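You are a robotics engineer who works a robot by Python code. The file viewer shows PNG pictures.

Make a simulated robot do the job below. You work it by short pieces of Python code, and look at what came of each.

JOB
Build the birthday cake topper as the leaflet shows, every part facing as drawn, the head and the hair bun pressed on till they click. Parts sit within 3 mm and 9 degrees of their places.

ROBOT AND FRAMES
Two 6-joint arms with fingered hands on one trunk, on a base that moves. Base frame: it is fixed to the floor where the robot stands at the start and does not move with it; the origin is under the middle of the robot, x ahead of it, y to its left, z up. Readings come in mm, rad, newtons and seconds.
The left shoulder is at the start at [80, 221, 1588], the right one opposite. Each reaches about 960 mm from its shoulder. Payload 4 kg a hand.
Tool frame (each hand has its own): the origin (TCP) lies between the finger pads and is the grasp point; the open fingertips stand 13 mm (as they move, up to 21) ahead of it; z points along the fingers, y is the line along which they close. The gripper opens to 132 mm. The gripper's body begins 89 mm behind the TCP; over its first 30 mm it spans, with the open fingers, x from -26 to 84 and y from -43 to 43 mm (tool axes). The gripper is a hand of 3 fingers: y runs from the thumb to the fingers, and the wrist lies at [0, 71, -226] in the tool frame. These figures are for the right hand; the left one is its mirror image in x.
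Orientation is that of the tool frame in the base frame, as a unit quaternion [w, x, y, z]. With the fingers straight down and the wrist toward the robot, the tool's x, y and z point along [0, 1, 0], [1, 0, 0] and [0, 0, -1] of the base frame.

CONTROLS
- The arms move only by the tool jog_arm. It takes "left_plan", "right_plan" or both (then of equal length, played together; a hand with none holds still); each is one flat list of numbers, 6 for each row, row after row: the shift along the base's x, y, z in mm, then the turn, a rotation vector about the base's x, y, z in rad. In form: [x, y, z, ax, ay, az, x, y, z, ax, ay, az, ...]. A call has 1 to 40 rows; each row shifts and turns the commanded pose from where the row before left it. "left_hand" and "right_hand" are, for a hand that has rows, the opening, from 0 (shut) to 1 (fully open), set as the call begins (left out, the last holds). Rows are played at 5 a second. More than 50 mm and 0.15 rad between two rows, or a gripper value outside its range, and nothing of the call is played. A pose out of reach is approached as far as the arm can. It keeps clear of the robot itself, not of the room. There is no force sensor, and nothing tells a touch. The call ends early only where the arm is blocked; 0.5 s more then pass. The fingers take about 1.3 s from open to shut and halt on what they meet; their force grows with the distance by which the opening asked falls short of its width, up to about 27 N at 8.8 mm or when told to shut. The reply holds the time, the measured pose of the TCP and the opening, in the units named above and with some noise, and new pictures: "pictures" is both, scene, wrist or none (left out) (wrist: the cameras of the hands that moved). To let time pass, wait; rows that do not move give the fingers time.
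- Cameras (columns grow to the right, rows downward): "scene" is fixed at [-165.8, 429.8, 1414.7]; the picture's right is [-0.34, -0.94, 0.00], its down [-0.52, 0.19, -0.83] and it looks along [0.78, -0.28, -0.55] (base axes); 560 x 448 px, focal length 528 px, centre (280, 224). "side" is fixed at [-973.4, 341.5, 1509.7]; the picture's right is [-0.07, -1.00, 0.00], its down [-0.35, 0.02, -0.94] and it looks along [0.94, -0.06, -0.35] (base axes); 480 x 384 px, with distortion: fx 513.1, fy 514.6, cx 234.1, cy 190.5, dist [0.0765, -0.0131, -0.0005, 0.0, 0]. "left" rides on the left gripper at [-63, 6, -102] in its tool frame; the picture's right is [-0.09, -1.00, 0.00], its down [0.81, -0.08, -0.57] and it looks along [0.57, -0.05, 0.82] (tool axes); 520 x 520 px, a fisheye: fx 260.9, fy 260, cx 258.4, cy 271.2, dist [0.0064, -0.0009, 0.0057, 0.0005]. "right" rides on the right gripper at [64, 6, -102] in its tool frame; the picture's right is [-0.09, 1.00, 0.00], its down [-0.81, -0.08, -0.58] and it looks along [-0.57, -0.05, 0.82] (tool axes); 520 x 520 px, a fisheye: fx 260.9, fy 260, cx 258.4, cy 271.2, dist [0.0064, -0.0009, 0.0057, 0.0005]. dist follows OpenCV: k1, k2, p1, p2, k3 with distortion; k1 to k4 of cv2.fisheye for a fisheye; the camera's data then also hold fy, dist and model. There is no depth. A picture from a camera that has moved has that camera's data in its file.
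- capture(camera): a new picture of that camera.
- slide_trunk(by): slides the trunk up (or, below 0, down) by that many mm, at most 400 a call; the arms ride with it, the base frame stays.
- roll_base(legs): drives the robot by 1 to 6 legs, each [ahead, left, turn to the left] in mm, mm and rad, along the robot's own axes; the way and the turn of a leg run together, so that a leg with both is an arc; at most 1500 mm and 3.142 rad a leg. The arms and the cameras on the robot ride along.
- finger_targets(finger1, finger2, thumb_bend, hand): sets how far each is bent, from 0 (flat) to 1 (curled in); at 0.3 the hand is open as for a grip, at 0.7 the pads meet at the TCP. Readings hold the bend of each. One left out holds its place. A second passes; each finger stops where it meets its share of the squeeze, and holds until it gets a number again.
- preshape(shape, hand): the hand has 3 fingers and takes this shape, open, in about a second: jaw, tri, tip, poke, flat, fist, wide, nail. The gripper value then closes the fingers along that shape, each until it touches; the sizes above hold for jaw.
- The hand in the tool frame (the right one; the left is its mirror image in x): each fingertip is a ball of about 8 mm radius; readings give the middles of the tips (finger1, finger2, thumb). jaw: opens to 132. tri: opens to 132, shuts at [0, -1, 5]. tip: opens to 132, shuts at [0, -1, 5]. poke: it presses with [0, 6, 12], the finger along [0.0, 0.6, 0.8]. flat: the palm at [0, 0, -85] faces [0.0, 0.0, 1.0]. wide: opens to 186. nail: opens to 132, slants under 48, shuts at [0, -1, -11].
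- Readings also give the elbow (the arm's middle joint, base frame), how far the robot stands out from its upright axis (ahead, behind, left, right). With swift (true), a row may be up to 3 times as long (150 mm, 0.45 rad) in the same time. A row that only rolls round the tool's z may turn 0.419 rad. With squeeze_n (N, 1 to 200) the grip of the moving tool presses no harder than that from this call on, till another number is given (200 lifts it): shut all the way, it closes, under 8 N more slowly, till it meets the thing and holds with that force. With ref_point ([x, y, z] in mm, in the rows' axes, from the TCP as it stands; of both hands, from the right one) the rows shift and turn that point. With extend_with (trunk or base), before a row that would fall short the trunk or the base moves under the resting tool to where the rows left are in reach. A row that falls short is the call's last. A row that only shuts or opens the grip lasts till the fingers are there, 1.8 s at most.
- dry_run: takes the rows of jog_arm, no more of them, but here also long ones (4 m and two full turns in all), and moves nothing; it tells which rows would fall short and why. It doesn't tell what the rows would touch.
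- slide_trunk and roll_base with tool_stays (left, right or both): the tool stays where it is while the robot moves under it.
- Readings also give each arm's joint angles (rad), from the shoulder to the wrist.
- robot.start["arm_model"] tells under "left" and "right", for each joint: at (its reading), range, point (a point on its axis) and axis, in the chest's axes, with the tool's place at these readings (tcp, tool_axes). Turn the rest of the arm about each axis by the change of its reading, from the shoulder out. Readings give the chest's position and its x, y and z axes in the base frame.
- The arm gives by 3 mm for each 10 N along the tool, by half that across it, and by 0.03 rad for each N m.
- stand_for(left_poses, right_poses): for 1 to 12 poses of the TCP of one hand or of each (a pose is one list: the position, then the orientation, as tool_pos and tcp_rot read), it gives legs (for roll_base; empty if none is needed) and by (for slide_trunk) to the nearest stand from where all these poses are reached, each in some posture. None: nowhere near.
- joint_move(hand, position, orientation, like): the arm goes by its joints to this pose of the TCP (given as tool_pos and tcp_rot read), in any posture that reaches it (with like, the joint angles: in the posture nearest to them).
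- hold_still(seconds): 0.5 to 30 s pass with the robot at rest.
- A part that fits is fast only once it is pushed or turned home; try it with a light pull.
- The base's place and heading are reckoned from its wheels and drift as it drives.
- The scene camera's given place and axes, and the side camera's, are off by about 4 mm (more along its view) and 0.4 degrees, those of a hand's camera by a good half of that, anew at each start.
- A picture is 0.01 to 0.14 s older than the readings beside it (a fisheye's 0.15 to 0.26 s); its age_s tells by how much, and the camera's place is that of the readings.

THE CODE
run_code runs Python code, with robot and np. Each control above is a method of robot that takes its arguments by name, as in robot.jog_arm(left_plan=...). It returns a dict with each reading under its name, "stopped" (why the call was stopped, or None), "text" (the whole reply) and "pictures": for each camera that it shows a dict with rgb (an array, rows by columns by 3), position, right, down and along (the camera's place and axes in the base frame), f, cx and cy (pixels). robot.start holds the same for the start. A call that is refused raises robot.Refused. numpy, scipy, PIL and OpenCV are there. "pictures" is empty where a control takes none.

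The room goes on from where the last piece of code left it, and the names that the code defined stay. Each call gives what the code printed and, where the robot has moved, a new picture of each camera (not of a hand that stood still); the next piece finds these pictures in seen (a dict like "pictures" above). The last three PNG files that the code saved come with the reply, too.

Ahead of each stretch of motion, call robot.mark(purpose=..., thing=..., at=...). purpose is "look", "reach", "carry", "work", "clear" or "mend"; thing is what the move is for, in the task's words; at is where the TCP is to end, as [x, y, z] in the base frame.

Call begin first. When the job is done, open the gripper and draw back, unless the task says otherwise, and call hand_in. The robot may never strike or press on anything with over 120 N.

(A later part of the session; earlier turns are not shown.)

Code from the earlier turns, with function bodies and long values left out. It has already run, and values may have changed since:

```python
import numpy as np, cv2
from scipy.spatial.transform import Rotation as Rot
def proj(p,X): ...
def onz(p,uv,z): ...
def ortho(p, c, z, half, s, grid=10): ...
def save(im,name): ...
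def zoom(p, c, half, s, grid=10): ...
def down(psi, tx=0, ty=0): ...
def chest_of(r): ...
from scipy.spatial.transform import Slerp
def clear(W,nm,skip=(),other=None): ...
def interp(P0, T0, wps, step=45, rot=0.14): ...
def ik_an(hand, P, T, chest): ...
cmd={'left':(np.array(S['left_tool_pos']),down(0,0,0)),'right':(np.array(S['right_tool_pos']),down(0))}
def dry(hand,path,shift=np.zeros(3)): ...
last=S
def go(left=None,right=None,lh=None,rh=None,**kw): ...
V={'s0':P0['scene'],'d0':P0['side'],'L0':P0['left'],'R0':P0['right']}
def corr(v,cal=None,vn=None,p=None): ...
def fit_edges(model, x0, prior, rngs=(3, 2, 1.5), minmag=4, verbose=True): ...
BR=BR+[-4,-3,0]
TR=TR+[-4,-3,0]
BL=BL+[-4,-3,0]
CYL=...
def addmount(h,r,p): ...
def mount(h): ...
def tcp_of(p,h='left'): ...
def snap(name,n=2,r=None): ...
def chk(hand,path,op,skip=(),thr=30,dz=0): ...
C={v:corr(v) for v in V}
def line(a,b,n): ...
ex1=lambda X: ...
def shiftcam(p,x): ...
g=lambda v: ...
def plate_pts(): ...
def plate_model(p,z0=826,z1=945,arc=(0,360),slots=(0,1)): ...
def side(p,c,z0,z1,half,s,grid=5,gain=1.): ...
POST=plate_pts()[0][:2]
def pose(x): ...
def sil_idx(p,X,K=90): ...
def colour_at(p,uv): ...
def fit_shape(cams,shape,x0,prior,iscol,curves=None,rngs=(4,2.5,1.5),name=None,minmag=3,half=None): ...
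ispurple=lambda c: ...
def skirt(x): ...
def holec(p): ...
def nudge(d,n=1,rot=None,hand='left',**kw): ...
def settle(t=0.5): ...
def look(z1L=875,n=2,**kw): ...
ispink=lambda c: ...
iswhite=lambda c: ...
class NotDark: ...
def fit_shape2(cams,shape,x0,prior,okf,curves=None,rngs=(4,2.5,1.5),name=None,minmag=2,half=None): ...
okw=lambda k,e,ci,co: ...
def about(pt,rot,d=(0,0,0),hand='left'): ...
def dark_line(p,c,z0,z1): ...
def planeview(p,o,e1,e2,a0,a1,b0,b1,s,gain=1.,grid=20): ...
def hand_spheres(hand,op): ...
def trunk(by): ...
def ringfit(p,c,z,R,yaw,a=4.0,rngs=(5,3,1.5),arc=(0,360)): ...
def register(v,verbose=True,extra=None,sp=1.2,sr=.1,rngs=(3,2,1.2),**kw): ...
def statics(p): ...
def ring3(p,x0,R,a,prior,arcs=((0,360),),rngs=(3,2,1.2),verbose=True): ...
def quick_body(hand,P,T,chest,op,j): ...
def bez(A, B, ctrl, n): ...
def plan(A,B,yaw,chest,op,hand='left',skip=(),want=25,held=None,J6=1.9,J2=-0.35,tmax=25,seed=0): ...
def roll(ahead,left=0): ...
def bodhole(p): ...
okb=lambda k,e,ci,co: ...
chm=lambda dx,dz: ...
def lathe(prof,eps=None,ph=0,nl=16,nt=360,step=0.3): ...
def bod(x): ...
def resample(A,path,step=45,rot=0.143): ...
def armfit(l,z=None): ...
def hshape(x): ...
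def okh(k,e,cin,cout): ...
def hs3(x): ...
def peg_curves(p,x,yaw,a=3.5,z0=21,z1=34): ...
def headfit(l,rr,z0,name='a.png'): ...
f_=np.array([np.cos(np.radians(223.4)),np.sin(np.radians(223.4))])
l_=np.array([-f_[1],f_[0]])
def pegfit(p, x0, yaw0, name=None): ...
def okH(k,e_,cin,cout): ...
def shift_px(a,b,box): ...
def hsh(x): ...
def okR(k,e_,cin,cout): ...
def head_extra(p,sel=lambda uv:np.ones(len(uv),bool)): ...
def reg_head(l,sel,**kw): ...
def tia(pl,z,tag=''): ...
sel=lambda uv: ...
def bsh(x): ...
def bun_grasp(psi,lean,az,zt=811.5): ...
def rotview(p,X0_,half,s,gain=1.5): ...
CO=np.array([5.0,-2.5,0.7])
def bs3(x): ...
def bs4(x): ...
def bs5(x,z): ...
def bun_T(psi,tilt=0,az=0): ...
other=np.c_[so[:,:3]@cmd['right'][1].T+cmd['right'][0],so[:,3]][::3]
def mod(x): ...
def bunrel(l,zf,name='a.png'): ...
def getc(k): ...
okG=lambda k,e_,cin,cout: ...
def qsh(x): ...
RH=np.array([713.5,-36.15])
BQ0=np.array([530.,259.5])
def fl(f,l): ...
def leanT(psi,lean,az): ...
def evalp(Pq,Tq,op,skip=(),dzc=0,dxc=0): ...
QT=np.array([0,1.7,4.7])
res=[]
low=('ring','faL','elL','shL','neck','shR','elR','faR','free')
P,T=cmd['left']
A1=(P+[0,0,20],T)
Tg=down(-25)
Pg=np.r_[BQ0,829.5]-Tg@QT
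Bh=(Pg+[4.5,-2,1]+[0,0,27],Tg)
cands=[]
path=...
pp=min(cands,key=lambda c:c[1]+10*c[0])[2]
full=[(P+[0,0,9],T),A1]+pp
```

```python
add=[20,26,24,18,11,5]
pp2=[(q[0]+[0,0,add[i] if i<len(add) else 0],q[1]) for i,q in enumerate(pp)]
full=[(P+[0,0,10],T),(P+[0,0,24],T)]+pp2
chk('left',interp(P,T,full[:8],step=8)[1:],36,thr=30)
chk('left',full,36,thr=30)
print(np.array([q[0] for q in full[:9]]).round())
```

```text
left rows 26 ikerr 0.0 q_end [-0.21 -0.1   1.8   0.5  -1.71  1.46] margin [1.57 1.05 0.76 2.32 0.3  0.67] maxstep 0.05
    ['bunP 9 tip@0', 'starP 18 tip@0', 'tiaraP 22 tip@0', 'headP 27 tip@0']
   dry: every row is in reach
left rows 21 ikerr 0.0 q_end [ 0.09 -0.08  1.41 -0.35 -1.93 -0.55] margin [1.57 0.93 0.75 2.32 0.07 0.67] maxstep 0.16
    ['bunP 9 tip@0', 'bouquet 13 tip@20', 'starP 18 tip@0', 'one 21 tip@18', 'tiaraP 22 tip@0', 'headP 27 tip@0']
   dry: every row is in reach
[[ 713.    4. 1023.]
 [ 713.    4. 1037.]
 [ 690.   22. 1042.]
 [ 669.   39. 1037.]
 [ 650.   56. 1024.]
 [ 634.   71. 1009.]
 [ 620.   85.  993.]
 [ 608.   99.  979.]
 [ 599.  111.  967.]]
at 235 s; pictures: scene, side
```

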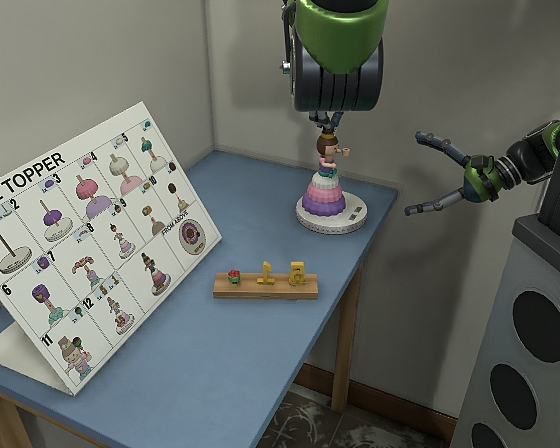

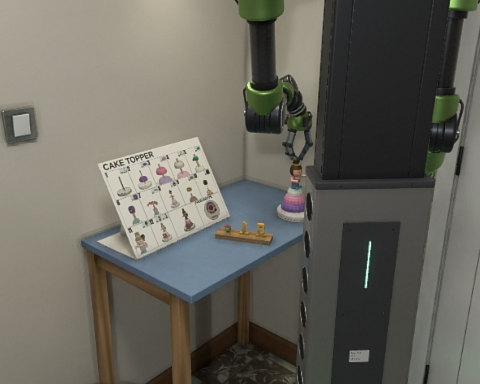

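```python
P,T=cmd['left']
robot.mark(purpose='clear',thing='hair bun',at=[711,6,1040])
go(left=[(P,T)],lh=0.26,squeeze_n=6)
robot.mark(purpose='reach',thing='bouquet',at=[float(v) for v in Pg.round()])
full=[(P+[0,0,12],T),(P+[0,0,25],T),(P+[-7,5,31],T)]+pp2
go(left=full)
l,rr=look(n=3)
register(rr,z1=0)
save(side(C[rr],POST,915,1020,55,8,gain=1.3),'a.png')
save(np.clip(zoom(V[l],(260,225),60,7)*1.3,0,255).astype(np.uint8),'b.png')
save(side(C[rr],BQ0,800,880,50,8,gain=1.2),'c.png')
```

```text
t 235.7 stopped None chest [189.7, -20.9, 1587.5] base [183.2, -19.1, -0.007]
left [ 711.2    6.1 1011.8] err [-1.87  1.71 -1.5 ] rot(deg) [-0.38 -0.3  -0.16] open 35.4 tips [[-12.9, 25.5, 4.9], [12.0, 24.9, 4.9], [-0.2, -26.2, 3.8]] q [-0.3   0.21  1.51  0.52 -1.38  2.29]
t 241.3 stopped None chest [189.0, -18.6, 1587.0] base [183.2, -19.1, -0.007]
left [529.8 262.  860.1] err [-3.16  3.78 -2.1 ] rot(deg) [0.14 0.63 0.25] open 35.4 tips [[-12.9, 25.5, 4.9], [12.0, 24.9, 4.9], [-0.2, -26.2, 3.8]] q [ 0.1  -0.08  1.39 -0.35 -1.93 -0.55]
t 241.8 stopped None chest [188.9, -18.6, 1587.0] base [183.2, -19.1, -0.007]
left [530.1 262.  860. ] err [-2.86  3.78 -2.2 ] rot(deg) [0.11 0.47 0.25] open 35.4 tips [[-12.9, 25.5, 4.9], [12.0, 24.9, 4.9], [-0.2, -26.2, 3.8]] q [ 0.1  -0.08  1.39 -0.35 -1.93 -0.55]
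L68 tcp by camera [531.65 261.08 859.4 ]
R68 fit [-0.85 -0.75  2.01  0.02 -0.01  0.14] +- [0.34 0.37 0.42 0.07 0.07 0.1 ] n [74, 20, 20] mad 0.12
at 242 s; pictures: scene, left, side, a.png, b.png, c.png
```

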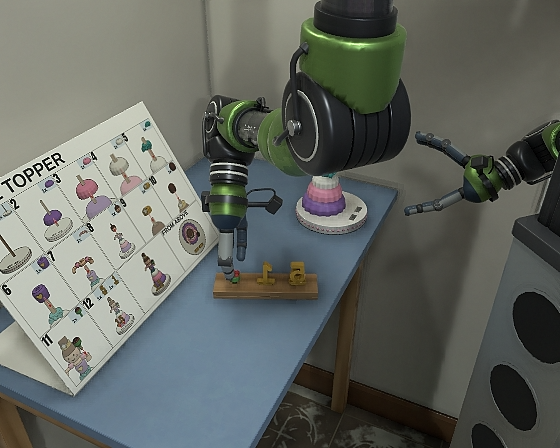

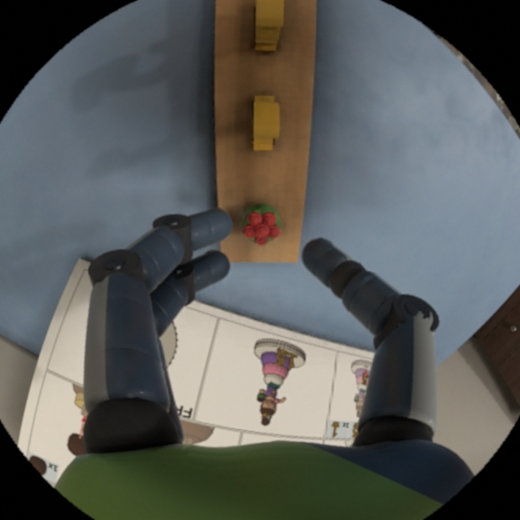

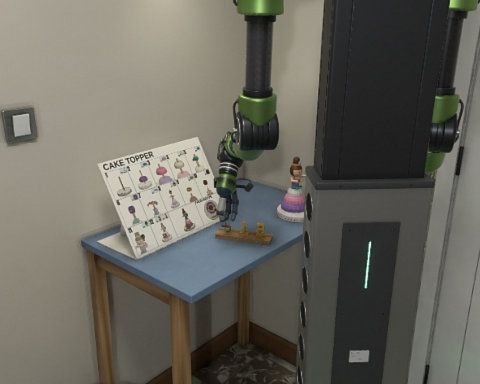

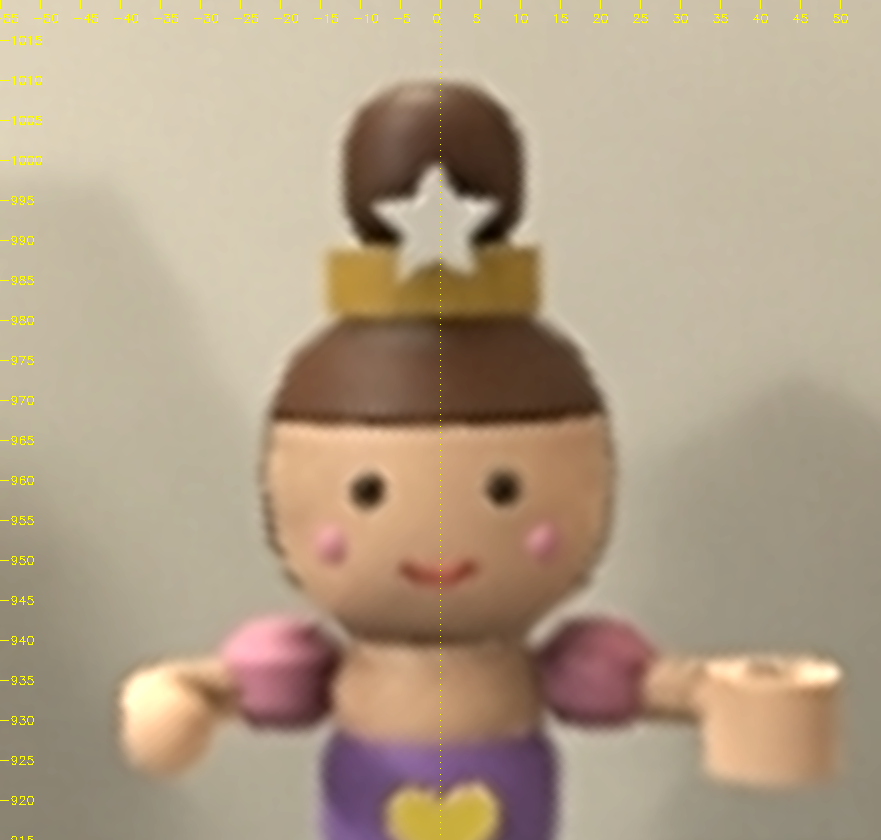

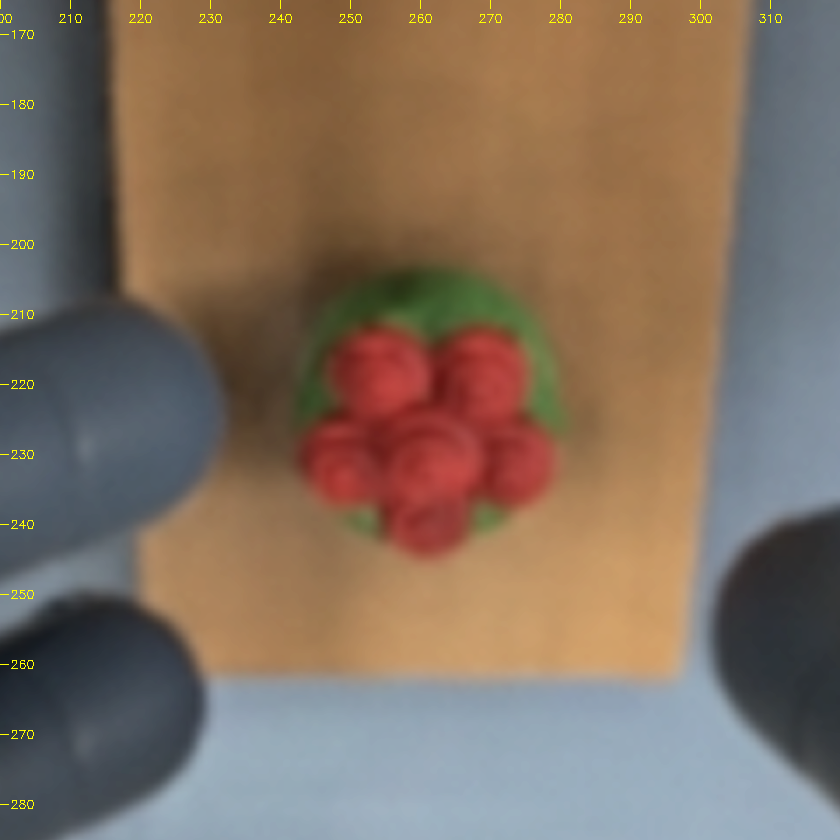

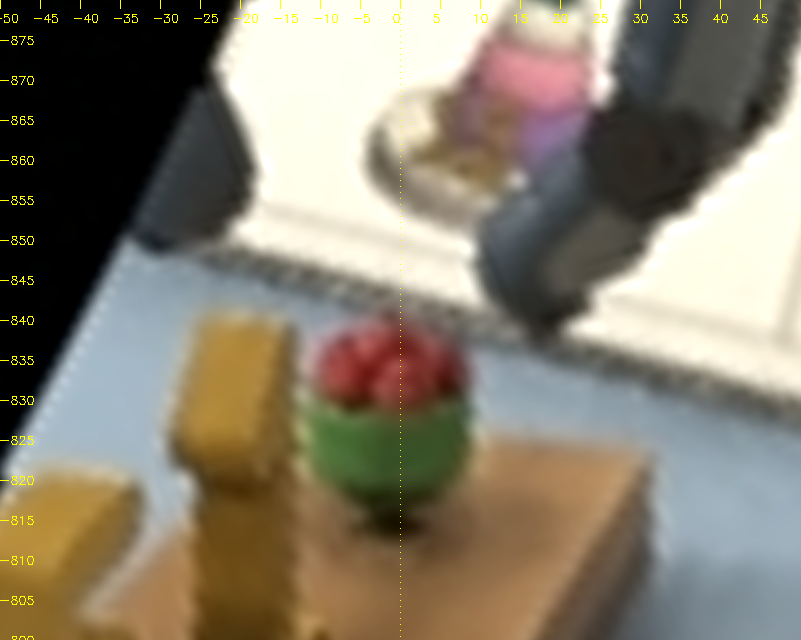

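```python
o=BR; e1=(BR-BL)/np.linalg.norm(BL-BR); e2=(TR-BR)/np.linalg.norm(TR-BR); nrm=np.cross(e1,e2)
def best_views(a,b,n=8):
    X=o+a*e1+b*e2; out=[]
    for k,v in V.items():
        uv=proj(v,X); d=v['position']-X; dist=np.linalg.norm(d); cs=abs(d@nrm)/dist; H_,W_=v['rgb'].shape[:2]
        if 5<uv[0]<W_-5 and 5<uv[1]<H_-5 and (H_!=520 or (np.hypot(uv[0]-260,uv[1]-265)<280 and uv[1]<440)): out.append((round(dist/v['f']/np.sqrt(cs),2),k,uv.round().tolist()))
    return sorted(out)[:n]
print(best_views(-45,45,14)); print(best_views(-375,45)); print(best_views(-140,45))
save(np.hstack([planeview(getc(k),o,e1,e2,-90,0,5,95,7,gain=1.3) for k in ('L42','L60')]),'a.png')
save(planeview(getc(l),o,e1,e2,-200,0,0,110,6,gain=1.2),'b.png')
```

```text
[(np.float64(0.78), 'L42', [443.0, 355.0]), (np.float64(0.78), 'L43', [443.0, 355.0]), (np.float64(0.83), 'L41', [430.0, 328.0]), (np.float64(0.83), 'L68', [105.0, 328.0]), (np.float64(0.92), 'L1', [433.0, 139.0]), (np.float64(1.34), 'Lpk', [65.0, 334.0]), (np.float64(1.35), 'L12', [74.0, 295.0]), (np.float64(1.56), 'L0', [380.0, 248.0]), (np.float64(1.75), 'L57', [323.0, 287.0]), (np.float64(1.77), 'L25', [365.0, 349.0]), (np.float64(1.77), 'L62', [329.0, 376.0]), (np.float64(1.79), 'L23', [364.0, 344.0]), (np.float64(1.79), 'L24', [364.0, 345.0]), (np.float64(1.79), 'L26', [364.0, 345.0])]
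[(np.float64(1.05), 'L12', [405.0, 306.0]), (np.float64(1.05), 'Lpk', [415.0, 352.0]), (np.float64(1.11), 'Lw', [29.0, 351.0]), (np.float64(1.14), 'L15', [46.0, 319.0]), (np.float64(1.71), 's0', [82.0, 353.0]), (np.float64(1.71), 's1', [82.0, 353.0]), (np.float64(1.71), 'scene5', [82.0, 353.0]), (np.float64(1.71), 'sx', [82.0, 353.0])]
[(np.float64(0.82), 'L68', [220.0, 366.0]), (np.float64(0.98), 'Lpk', [143.0, 347.0]), (np.float64(1.0), 'L12', [149.0, 301.0]), (np.float64(1.86), 'L0', [410.0, 307.0]), (np.float64(2.13), 's0', [174.0, 262.0]), (np.float64(2.13), 's1', [174.0, 262.0]), (np.float64(2.13), 'scene5', [174.0, 262.0]), (np.float64(2.13), 'sx', [174.0, 262.0])]
at 242 s; pictures: a.png, b.png
```

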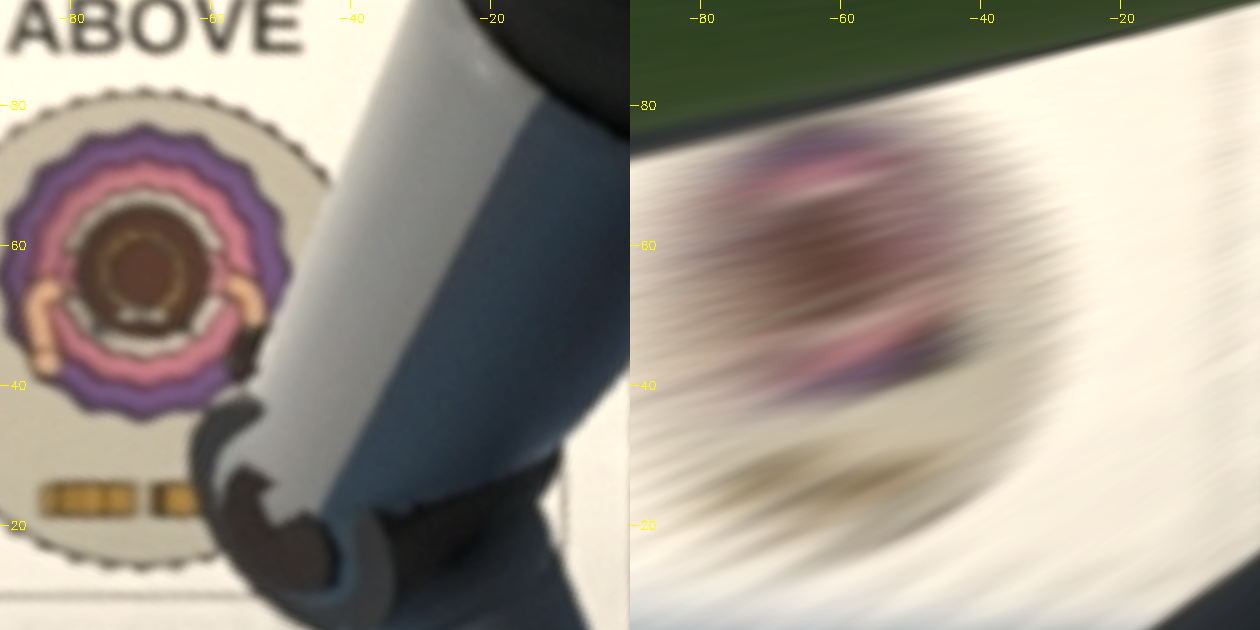

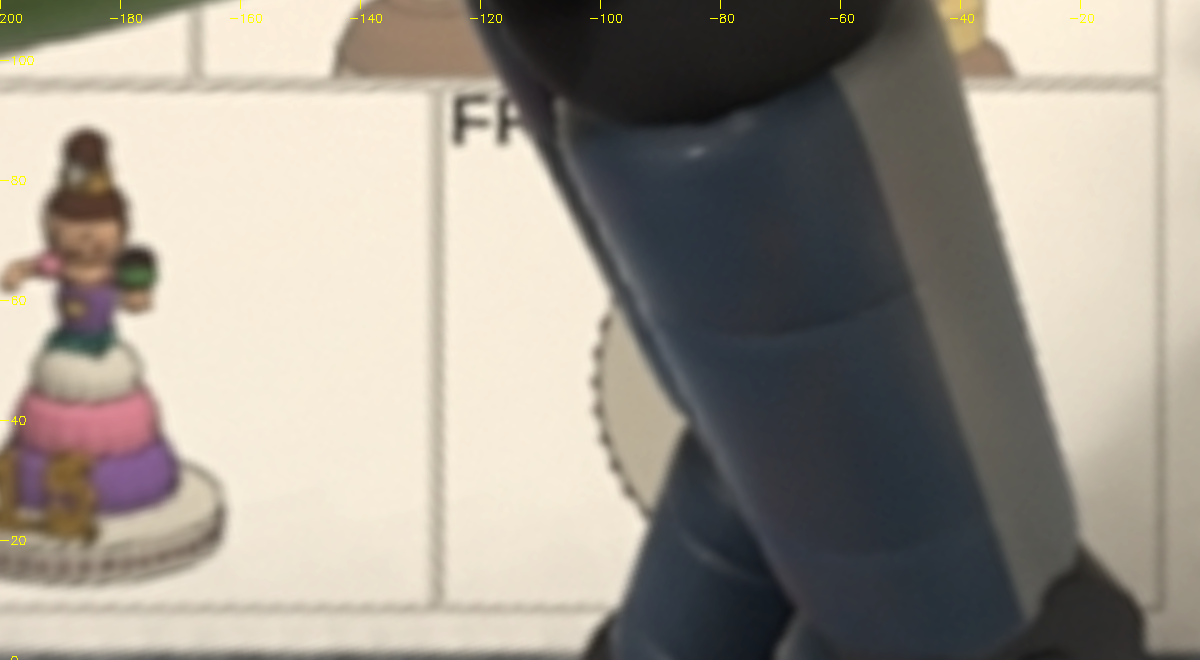

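```python
p=corr(l,vn={}); Pt,Tt=tcp_of(V[l])
# rack top edges (z 815): centre, yaw, half width
def rackm(x):
    u=np.array([np.cos(np.radians(x[2])),np.sin(np.radians(x[2])),0]); w=np.array([u[1],-u[0],0]); c=np.array([x[0],x[1],815.])
    s=np.linspace(-130,15,30)[:,None]; t=np.linspace(-18,18,10)[:,None]
    return [(p,c+s*u+x[3]*w,np.tile(u,(30,1))),(p,c+s*u-x[3]*w,np.tile(u,(30,1))),(p,c+x[4]*u+t*w,np.tile(w,(10,1)))]
xr=fit_edges(rackm,[532,261,69.2,25,32],[4,.01,2,1,4],rngs=(6,3,1.5))
QS=lambda x,zt=831.5:lathe(np.array([[3,zt-14.5],[x[2],zt-8.6],[x[2],zt]]),nt=90)+[x[0],x[1],0]
xq=fit_shape2([p],QS,[533,262,10.3],[4,4,.3],okG,rngs=(5,3,1.5),name='a.png')
print('cup tool',(np.r_[xq[:2],829.5]-Pt)@Tt, 'Pt',Pt)
save(ortho(p,(515,205),859,90,5),'b.png')
```

```text
fit [533.51 261.    69.42  25.92  30.83] +- [0.05 0.01 0.04 0.03 0.09] n [25, 30, 10] mad 0.08
fit [532.6  262.79  10.3 ] 
 +- [0.33 1.67 0.3 ] n [3] [] mad 0.10
cup tool [ 2.05  0.42 29.89] Pt [531.65 261.08 859.4 ]
at 242 s; pictures: a.png, b.png
```

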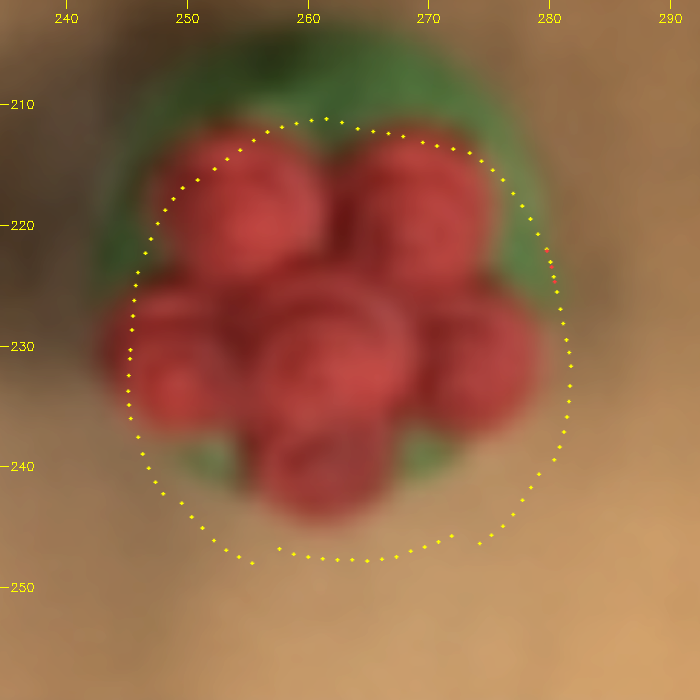

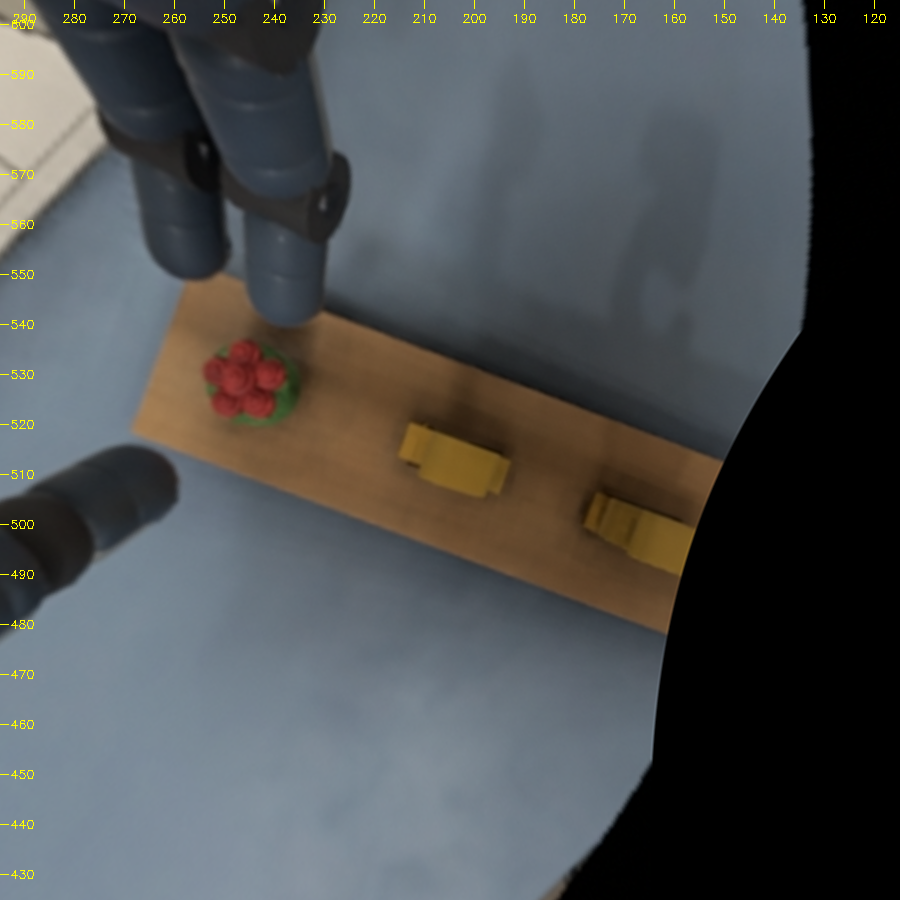

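```python
c=onz(p,(261.3,225),831.5)
okG2=lambda k,e_,cin,cout:(np.array(cin)[:,1]>np.array(cin)[:,0]*0.98)&(np.array(cout)[:,0]>np.array(cout)[:,1]*1.05)
xq=fit_shape2([p],QS,[c[0],c[1],10.3],[4,4,.3],okG2,rngs=(3,2,1.5),name='a.png')
bt=(np.r_[xq[:2],829.5]-Pt)@Tt; print('cup tool',bt)
u=np.array([np.cos(np.radians(69.42)),np.sin(np.radians(69.42))]); w=np.array([u[1],-u[0]])
print('off rack centre line',(xq[:2]-xr[:2])@w,'from end',xr[4]-(xq[:2]-xr[:2])@u)
```

```text
fit [532.11 257.6   10.57] 
 +- [0.07 0.14 0.08] n [43] [] mad 0.32
cup tool [-2.87  2.15 29.89]
off rack centre line -0.11056002749090654 from end 34.50297452635233
at 242 s; pictures: a.png
```

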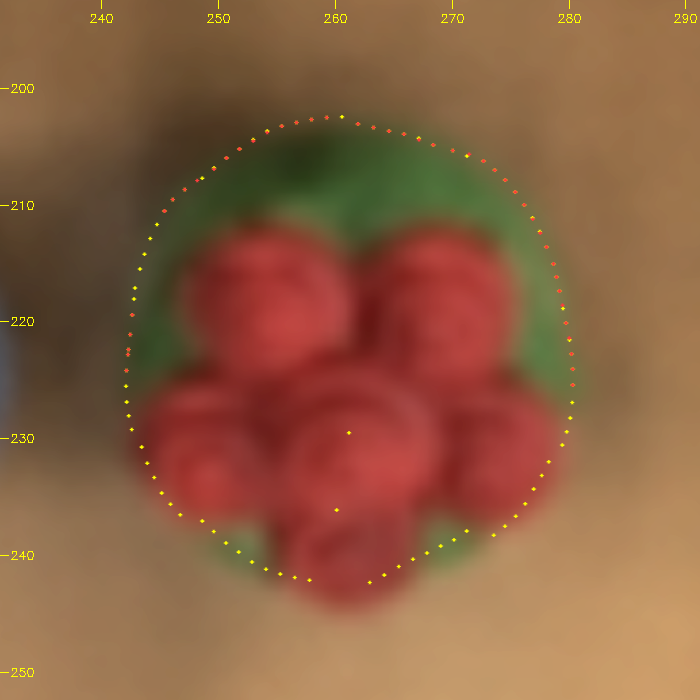

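```python
P,T=cmd['left']; Tn=down(-34)
cup=P+T@np.array([-2.6,2.15,29.7]); Pn=cup-Tn@QT
S_=Slerp([0,1],Rot.from_matrix([T,Tn]))
dd=Pn-P
go(left=[(P+dd*[.7,.7,.35],S_(.6).as_matrix()),(P+dd*[1,1,.72],Tn),(Pn,Tn)])
l68=l; l,rr=look(n=3)
register(rr,z1=0)
p=corr(l,vn={}); Pt,Tt=tcp_of(V[l]); p0=corr(l68,vn={})
def qs6(x): return lathe(np.array([[3,x[3]-14.5],[x[2],x[3]-8.6],[x[2],x[3]]]),nt=90)+[x[0],x[1],0]
xq=fit_shape2([p,p0],qs6,[532.2,257.7,10.5,832],[4,4,.3,1.5],okG2,rngs=(3,2,1.5),name='a.png')
print('cup top in tool',(np.r_[xq[:2],xq[3]]-Pt)@Tt)
save(side(C[rr],BQ0+[-1,-1.5],800,880,50,8,gain=1.2),'c.png')
```

```text
t 243.0 stopped None chest [189.2, -18.6, 1587.0] base [183.2, -19.1, -0.007]
left [531.9 258.9 834.9] err [-0.5  3.  -2.3] rot(deg) [0.09 0.31 0.21] open 35.4 tips [[-12.9, 25.5, 4.9], [12.0, 24.9, 4.9], [-0.2, -26.2, 3.8]] q [ 0.07 -0.07  1.3  -0.41 -1.81 -0.63]
t 243.5 stopped None chest [189.0, -18.6, 1587.0] base [183.2, -19.1, -0.007]
left [531.9 259.1 834.9] err [-0.5  3.2 -2.3] rot(deg) [-0.01  0.26  0.21] open 35.4 tips [[-12.9, 25.5, 4.9], [12.0, 24.9, 4.9], [-0.2, -26.2, 3.8]] q [ 0.07 -0.07  1.3  -0.41 -1.81 -0.63]
L69 tcp by camera [532.64 258.17 835.5 ]
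R69 fit [-1.2  -0.44  1.94  0.03 -0.    0.09] +- [0.33 0.34 0.43 0.07 0.07 0.09] n [74, 20, 20] mad 0.09
fit [531.3  255.66  10.1  837.12] 
 +- [0.11 0.27 0.07 0.56] n [40, 39] [] mad 0.23
cup top in tool [-2.84  0.27 -1.61]
at 244 s; pictures: scene, left, side, a.png, c.png
```

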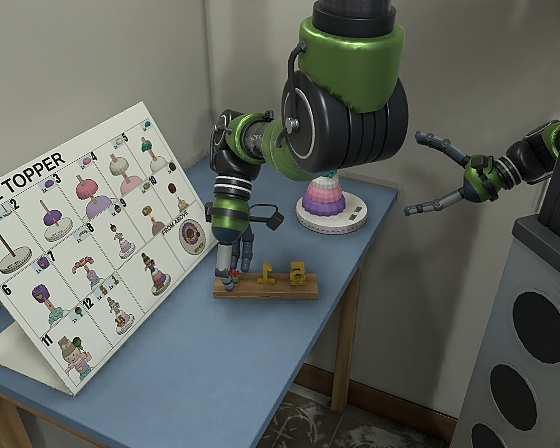

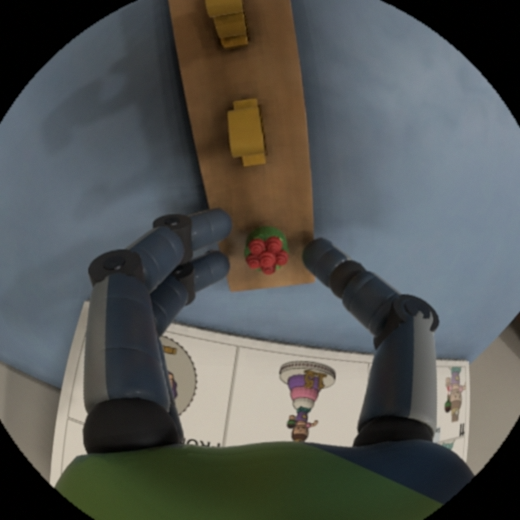

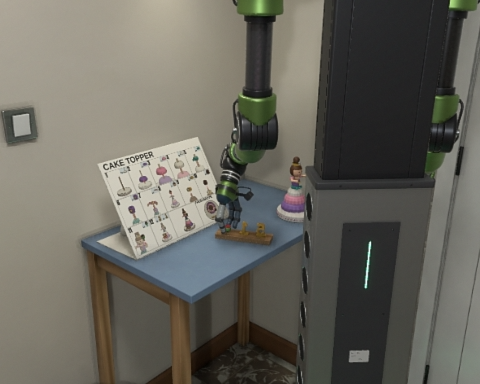

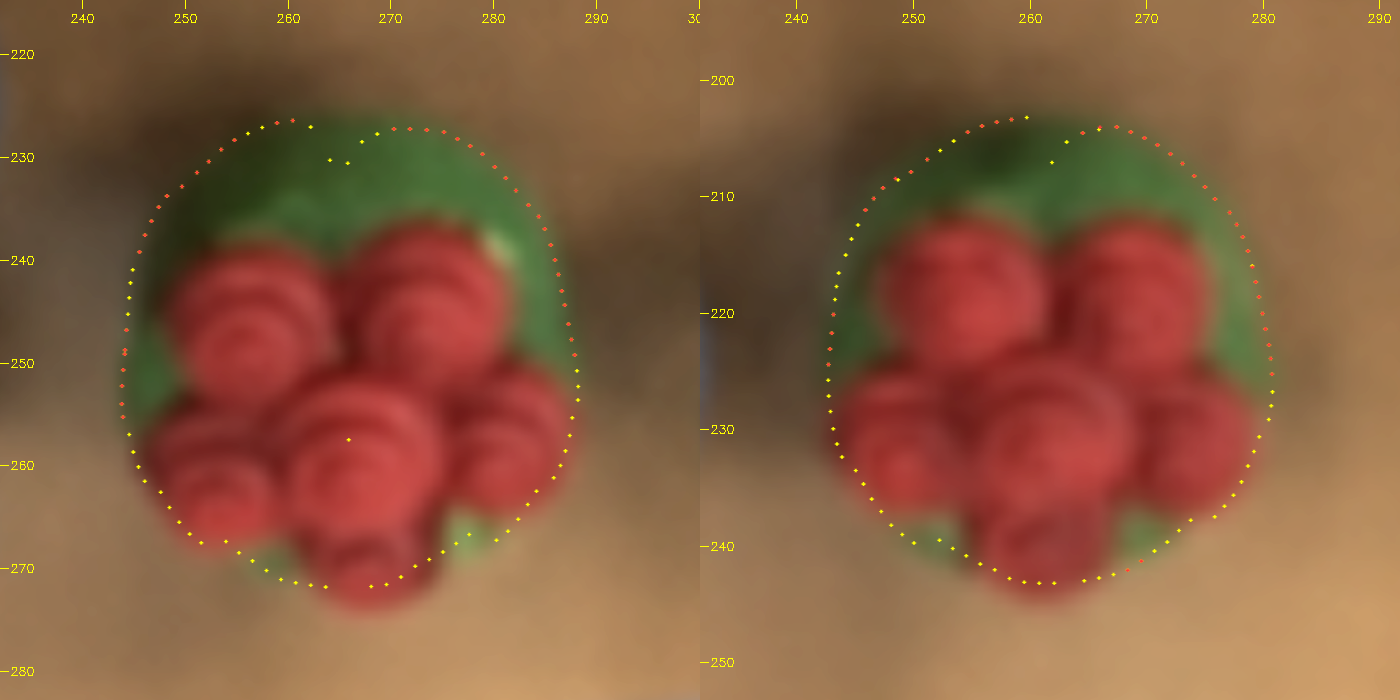

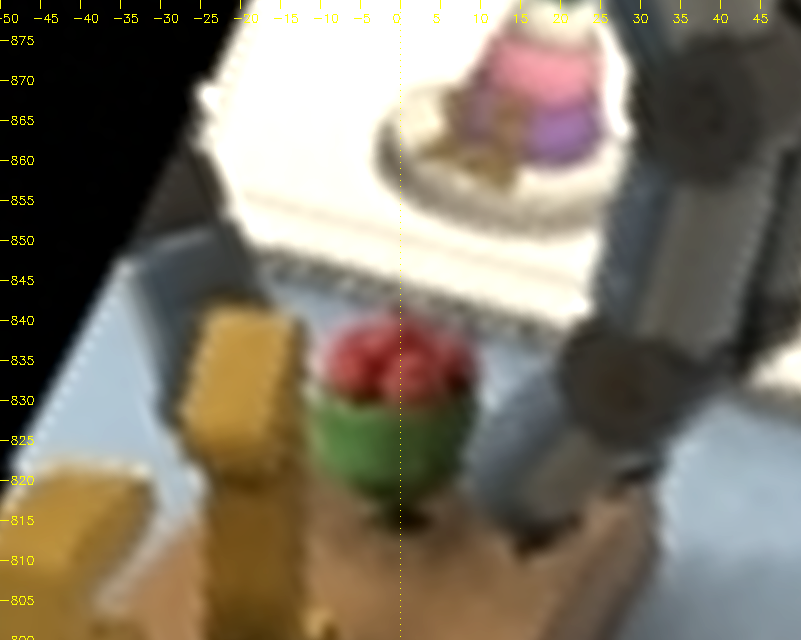

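```python
P,T=cmd['left']; nudge(T@np.array([-.2,-1.4,1.0]))
P,T=cmd['left']
go(left=[(P,T)],lh=0,squeeze_n=6)
l69=l; l,rr=look(n=3)
register(rr,z1=0)
save(np.clip(np.hstack([zoom(V[l69],(262,250),45,7),zoom(V[l],(262,250),45,7)])*1.3,0,255).astype(np.uint8),'a.png')
save(side(C[rr],BQ0+[-1,-1.5],800,870,40,10,gain=1.2),'c.png')
```

```text
t 244.3 stopped None chest [189.0, -18.6, 1587.0] base [183.2, -19.1, -0.007]
left [529.  259.3 833.6] err [-2.13  2.78 -2.6 ] rot(deg) [-0.01  0.26  0.21] open 35.4 tips [[-12.9, 25.5, 4.9], [12.0, 24.9, 4.9], [-0.2, -26.2, 3.8]] q [ 0.07 -0.07  1.31 -0.41 -1.8  -0.63]
t 246.0 stopped None chest [189.1, -18.7, 1587.0] base [183.2, -19.1, -0.007]
left [528.9 259.3 833.7] err [-2.23  2.78 -2.5 ] rot(deg) [-0.01  0.26  0.21] open 14.4 tips [[-11.6, 14.6, 5.3], [11.9, 14.1, 5.6], [0.1, -15.6, 4.7]] q [ 0.07 -0.07  1.31 -0.41 -1.8  -0.63]
t 246.5 stopped None chest [189.0, -18.7, 1587.0] base [183.2, -19.1, -0.007]
left [528.8 259.3 833.7] err [-2.33  2.78 -2.5 ] rot(deg) [-0.01  0.26  0.21] open 13.6 tips [[-11.6, 14.6, 5.3], [11.7, 12.6, 5.0], [0.1, -15.6, 4.7]] q [ 0.07 -0.07  1.31 -0.41 -1.8  -0.63]
L70 tcp by camera [530.42 257.72 834.38]
R70 fit [-0.76 -0.68  1.86  0.02 -0.01  0.17] +- [0.35 0.37 0.43 0.07 0.07 0.1 ] n [72, 20, 20] mad 0.11
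at 246 s; pictures: scene, left, side, a.png, c.png
```

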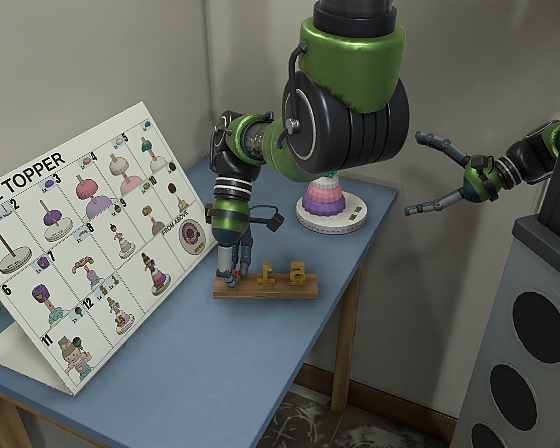

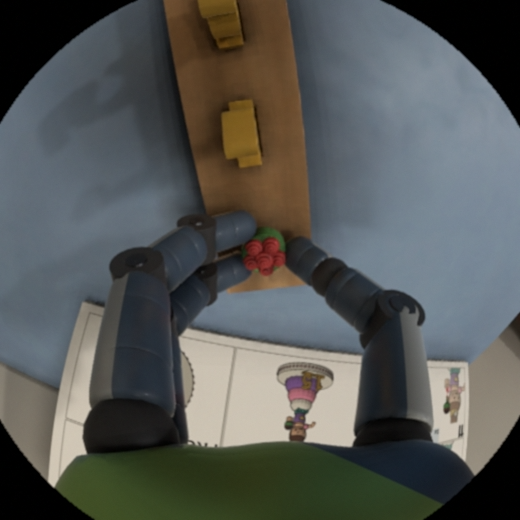

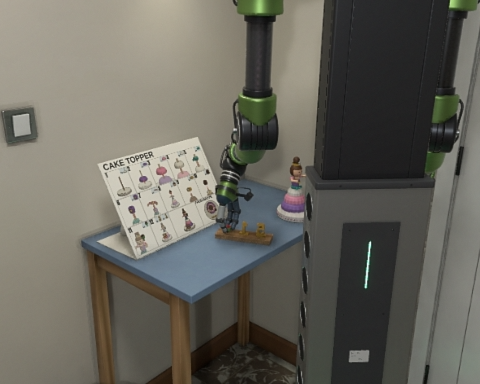

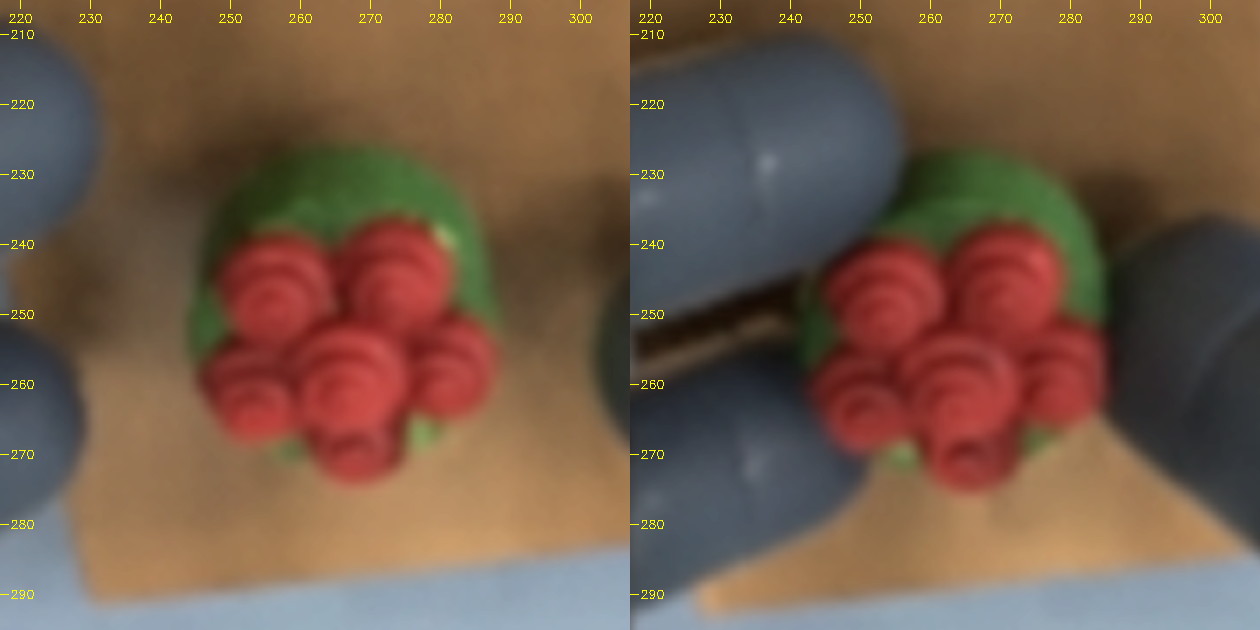

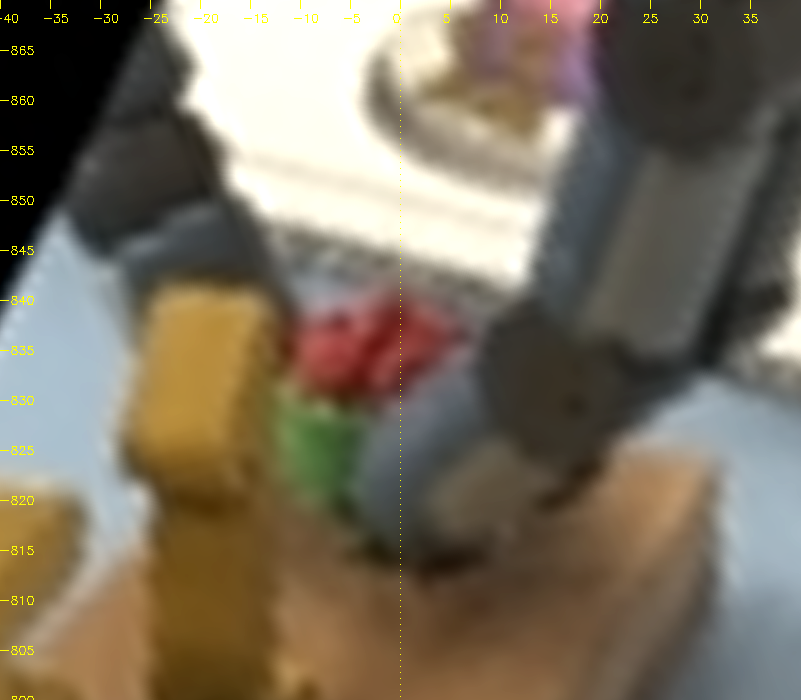

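```python
robot.mark(purpose='carry',thing='bouquet',at=[717,-36,957])
P,T=cmd['left']
go(left=[(P+[0,0,z],T) for z in (5,12,20,28)])
l70=l; l,rr=look(n=4)
register(rr,z1=0)
save(np.clip(np.hstack([zoom(V[l70],(262,240),55,6),zoom(V[l],(262,240),55,6)])*1.3,0,255).astype(np.uint8),'a.png')
save(side(C[rr],BQ0+[-1,-1.5],805,885,40,10,gain=1.2),'c.png')
```

```text
t 247.8 stopped None chest [188.9, -18.7, 1587.0] base [183.2, -19.1, -0.007]
left [529.6 258.5 862.2] err [-1.53  1.98 -2.  ] rot(deg) [-0.01  0.26  0.21] open 12.6 tips [[-12.3, 13.0, 5.6], [11.7, 12.6, 5.0], [0.1, -15.6, 4.7]] q [ 0.07 -0.1   1.42 -0.42 -1.89 -0.67]
t 248.3 stopped None chest [188.9, -18.6, 1587.0] base [183.2, -19.1, -0.007]
left [529.9 258.6 862.3] err [-1.23  2.08 -1.9 ] rot(deg) [-0.01  0.26  0.21] open 12.6 tips [[-12.3, 13.0, 5.6], [11.7, 12.6, 5.0], [0.1, -15.6, 4.7]] q [ 0.07 -0.1   1.42 -0.42 -1.89 -0.67]
L71 tcp by camera [529.85 257.93 862.08]
R71 fit [-0.87 -0.24  1.83  0.    0.02  0.07] +- [0.32 0.33 0.41 0.07 0.07 0.09] n [74, 20, 20] mad 0.08
at 248 s; pictures: scene, left, side, a.png, c.png
```

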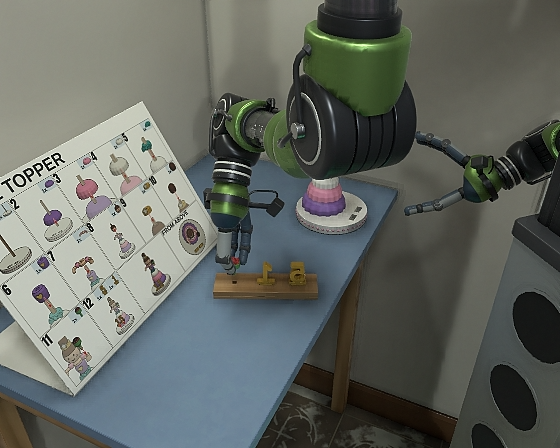

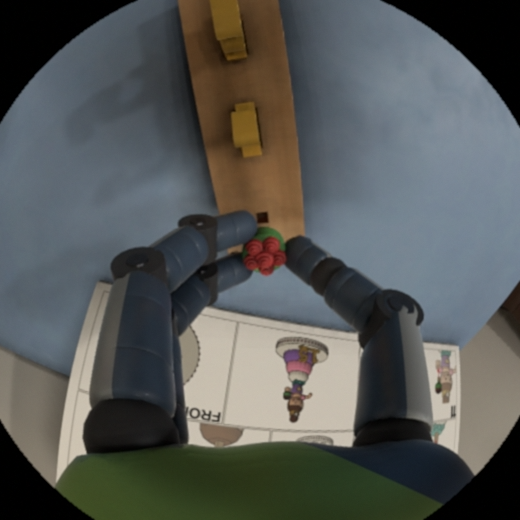

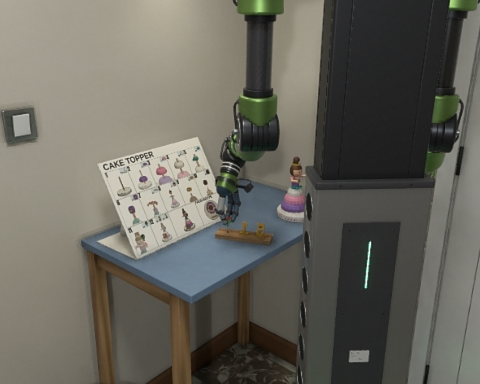

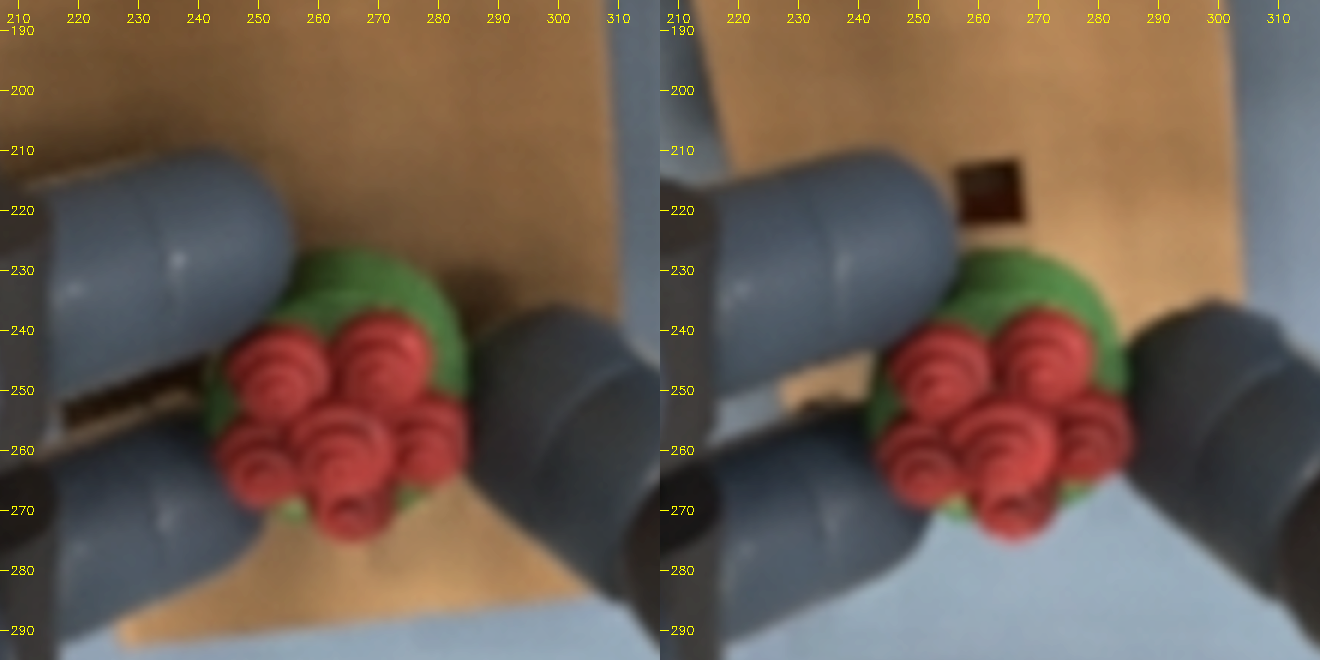

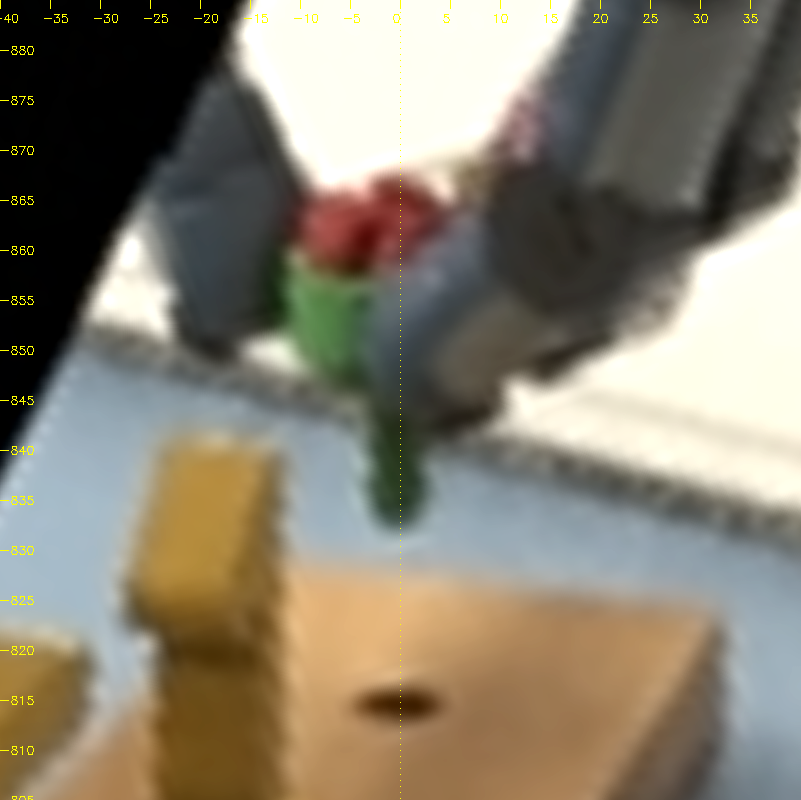

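```python
CYL.pop('bouquet',None)
ch=chest_of(last)
STEM=np.array([-0.3,1.2,29.0])
Tp=down(-150.6); Pm=np.r_[RH,941+6.5]-Tp@STEM
B=(Pm+[4.8,-2.5,1.8],Tp); A=cmd['left']
B1=(B[0]+np.r_[-3*np.array([np.cos(np.radians(98)),np.sin(np.radians(98))])+6*f_,10],Tp)
held=np.array([[0,1.2,5,12.],[0,1.2,20,5],[0,1.2,27,4]])
def dense_clear(A,path,op,held=None,skip=(),thr=25):
    out={}; pts=interp(*A,path,step=5,rot=0.03)
    for i,(P_,T_) in enumerate(pts):
        j,D=ik_an('left',P_,T_,chm(0,0))
        if j is None: print('no ik',i); continue
        Pz=P_-np.array([4.5,-2.3,1.2]); W_,nm=quick_body('left',Pz,T_,chm(0,0),op,j)
        if held is not None: W_=np.vstack([W_,np.c_[held[:,:3]@T_.T+Pz,held[:,3]]]); nm=nm+['held']*len(held)
        for k,v in clear(W_,nm,skip,other).items():
            if k not in out or v[0]<out[k][0]: out[k]=(round(float(v[0]),1),v[1],'%d/%d'%(i,len(pts)))
    print([(k,)+v for k,v in sorted(out.items(),key=lambda kv:kv[1][0]) if v[0]<thr])
def show(full,st=2):
    for P_,T_ in full[::st]+[full[-1]]:
        j,D=ik_an('left',P_,T_,chm(0,0)); print(P_.round(),'tilt %.0f'%np.degrees(np.arccos(min(1,-T_[2,2]))),'psi %.0f'%np.degrees(np.arctan2(T_[1,1],T_[0,1])),round(j['J6'],2),round(j['J2'],2),round(D))
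cands=[]
for seed in (1,2):
    path=plan(A,B1,-116.6,chm(0,0),13,held=held,J6=1.82,tmax=20,want=28,seed=seed)
    pp=resample(A,path,step=30,rot=0.14)+[B]; cands.append(pp); dense_clear(A,pp,13,held); show(pp,3); print(dry('left',pp))
```

```text
plan cost 790 ctrl [ 29. -16.  26.  -2.  -9. -11. -27. -77.  43.   3.   3. -12.] rows 24 ends [[16.61, 1.8, 590.14], [16.3, 1.26, 604.48]]
[('ring', 5.1, 'held', '95/96'), ('faL', 8.9, 'held', '95/96'), ('headP', 9.6, 'tip', '95/96'), ('one', 12.9, 'tip', '2/96'), ('elL', 16.2, 'held', '95/96'), ('tiaraP', 17.2, 'tip', '95/96'), ('starP', 18.0, 'tip', '95/96'), ('bunP', 19.5, 'tip', '95/96'), ('shL', 20.1, 'held', '95/96')]
[545. 240. 876.] tilt 2 psi -42 1.78 -0.01 579
[581. 181. 912.] tilt 6 psi -65 1.73 -0.02 551
[606. 110. 949.] tilt 7 psi -88 1.71 0.02 537
[624.  32. 983.] tilt 5 psi -111 1.68 0.12 542
[ 647.  -40. 1005.] tilt 2 psi -134 1.58 0.27 568
[716. -45. 988.] tilt 0 psi -151 1.26 0.37 604
[719. -38. 978.] tilt 0 psi -151 1.23 0.36 610
every row is in reach
plan cost 771 ctrl [  33.  -16.   19.   -4.   -4.    9. -105.  140.   -8.   -2.    5.   -8.] rows 33 ends [[16.61, 1.8, 590.14], [16.3, 1.26, 604.48]]
[('bunP', -18.1, 'tip', '106/119'), ('headP', -14.1, 'tip', '105/119'), ('tiaraP', -12.6, 'tip', '107/119'), ('starP', -7.9, 'tip', '106/119'), ('ring', 5.1, 'held', '118/119'), ('free', 6.5, 'held', '100/119'), ('faL', 8.9, 'held', '118/119'), ('faR', 9.5, 'held', '100/119'), ('post', 13.9, 'tip', '105/119'), ('one', 14.4, 'tip', '1/119'), ('elR', 15.6, 'held', '100/119'), ('neck', 16.0, 'held', '106/119'), ('elL', 16.2, 'held', '118/119'), ('shR', 17.2, 'held', '102/119'), ('shL', 20.1, 'held', '118/119'), ('bodiceP', 24.6, 'held', '105/119')]
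[550. 238. 877.] tilt 2 psi -37 1.81 0.01 584
[575. 209. 913.] tilt 5 psi -59 1.76 -0.01 553
[566. 211. 931.] tilt 5 psi -83 1.61 -0.09 523
[561. 200. 943.] tilt 4 psi -106 1.44 -0.15 500
[586. 147. 958.] tilt 4 psi -129 1.34 -0.1 499
[633.  73. 970.] tilt 3 psi -141 1.32 0.05 528
[682.   2. 981.] tilt 1 psi -148 1.29 0.23 570
[719. -38. 978.] tilt 0 psi -151 1.23 0.36 610
[719. -38. 978.] tilt 0 psi -151 1.23 0.36 610
every row is in reach
at 248 s; pictures: scene, side
```

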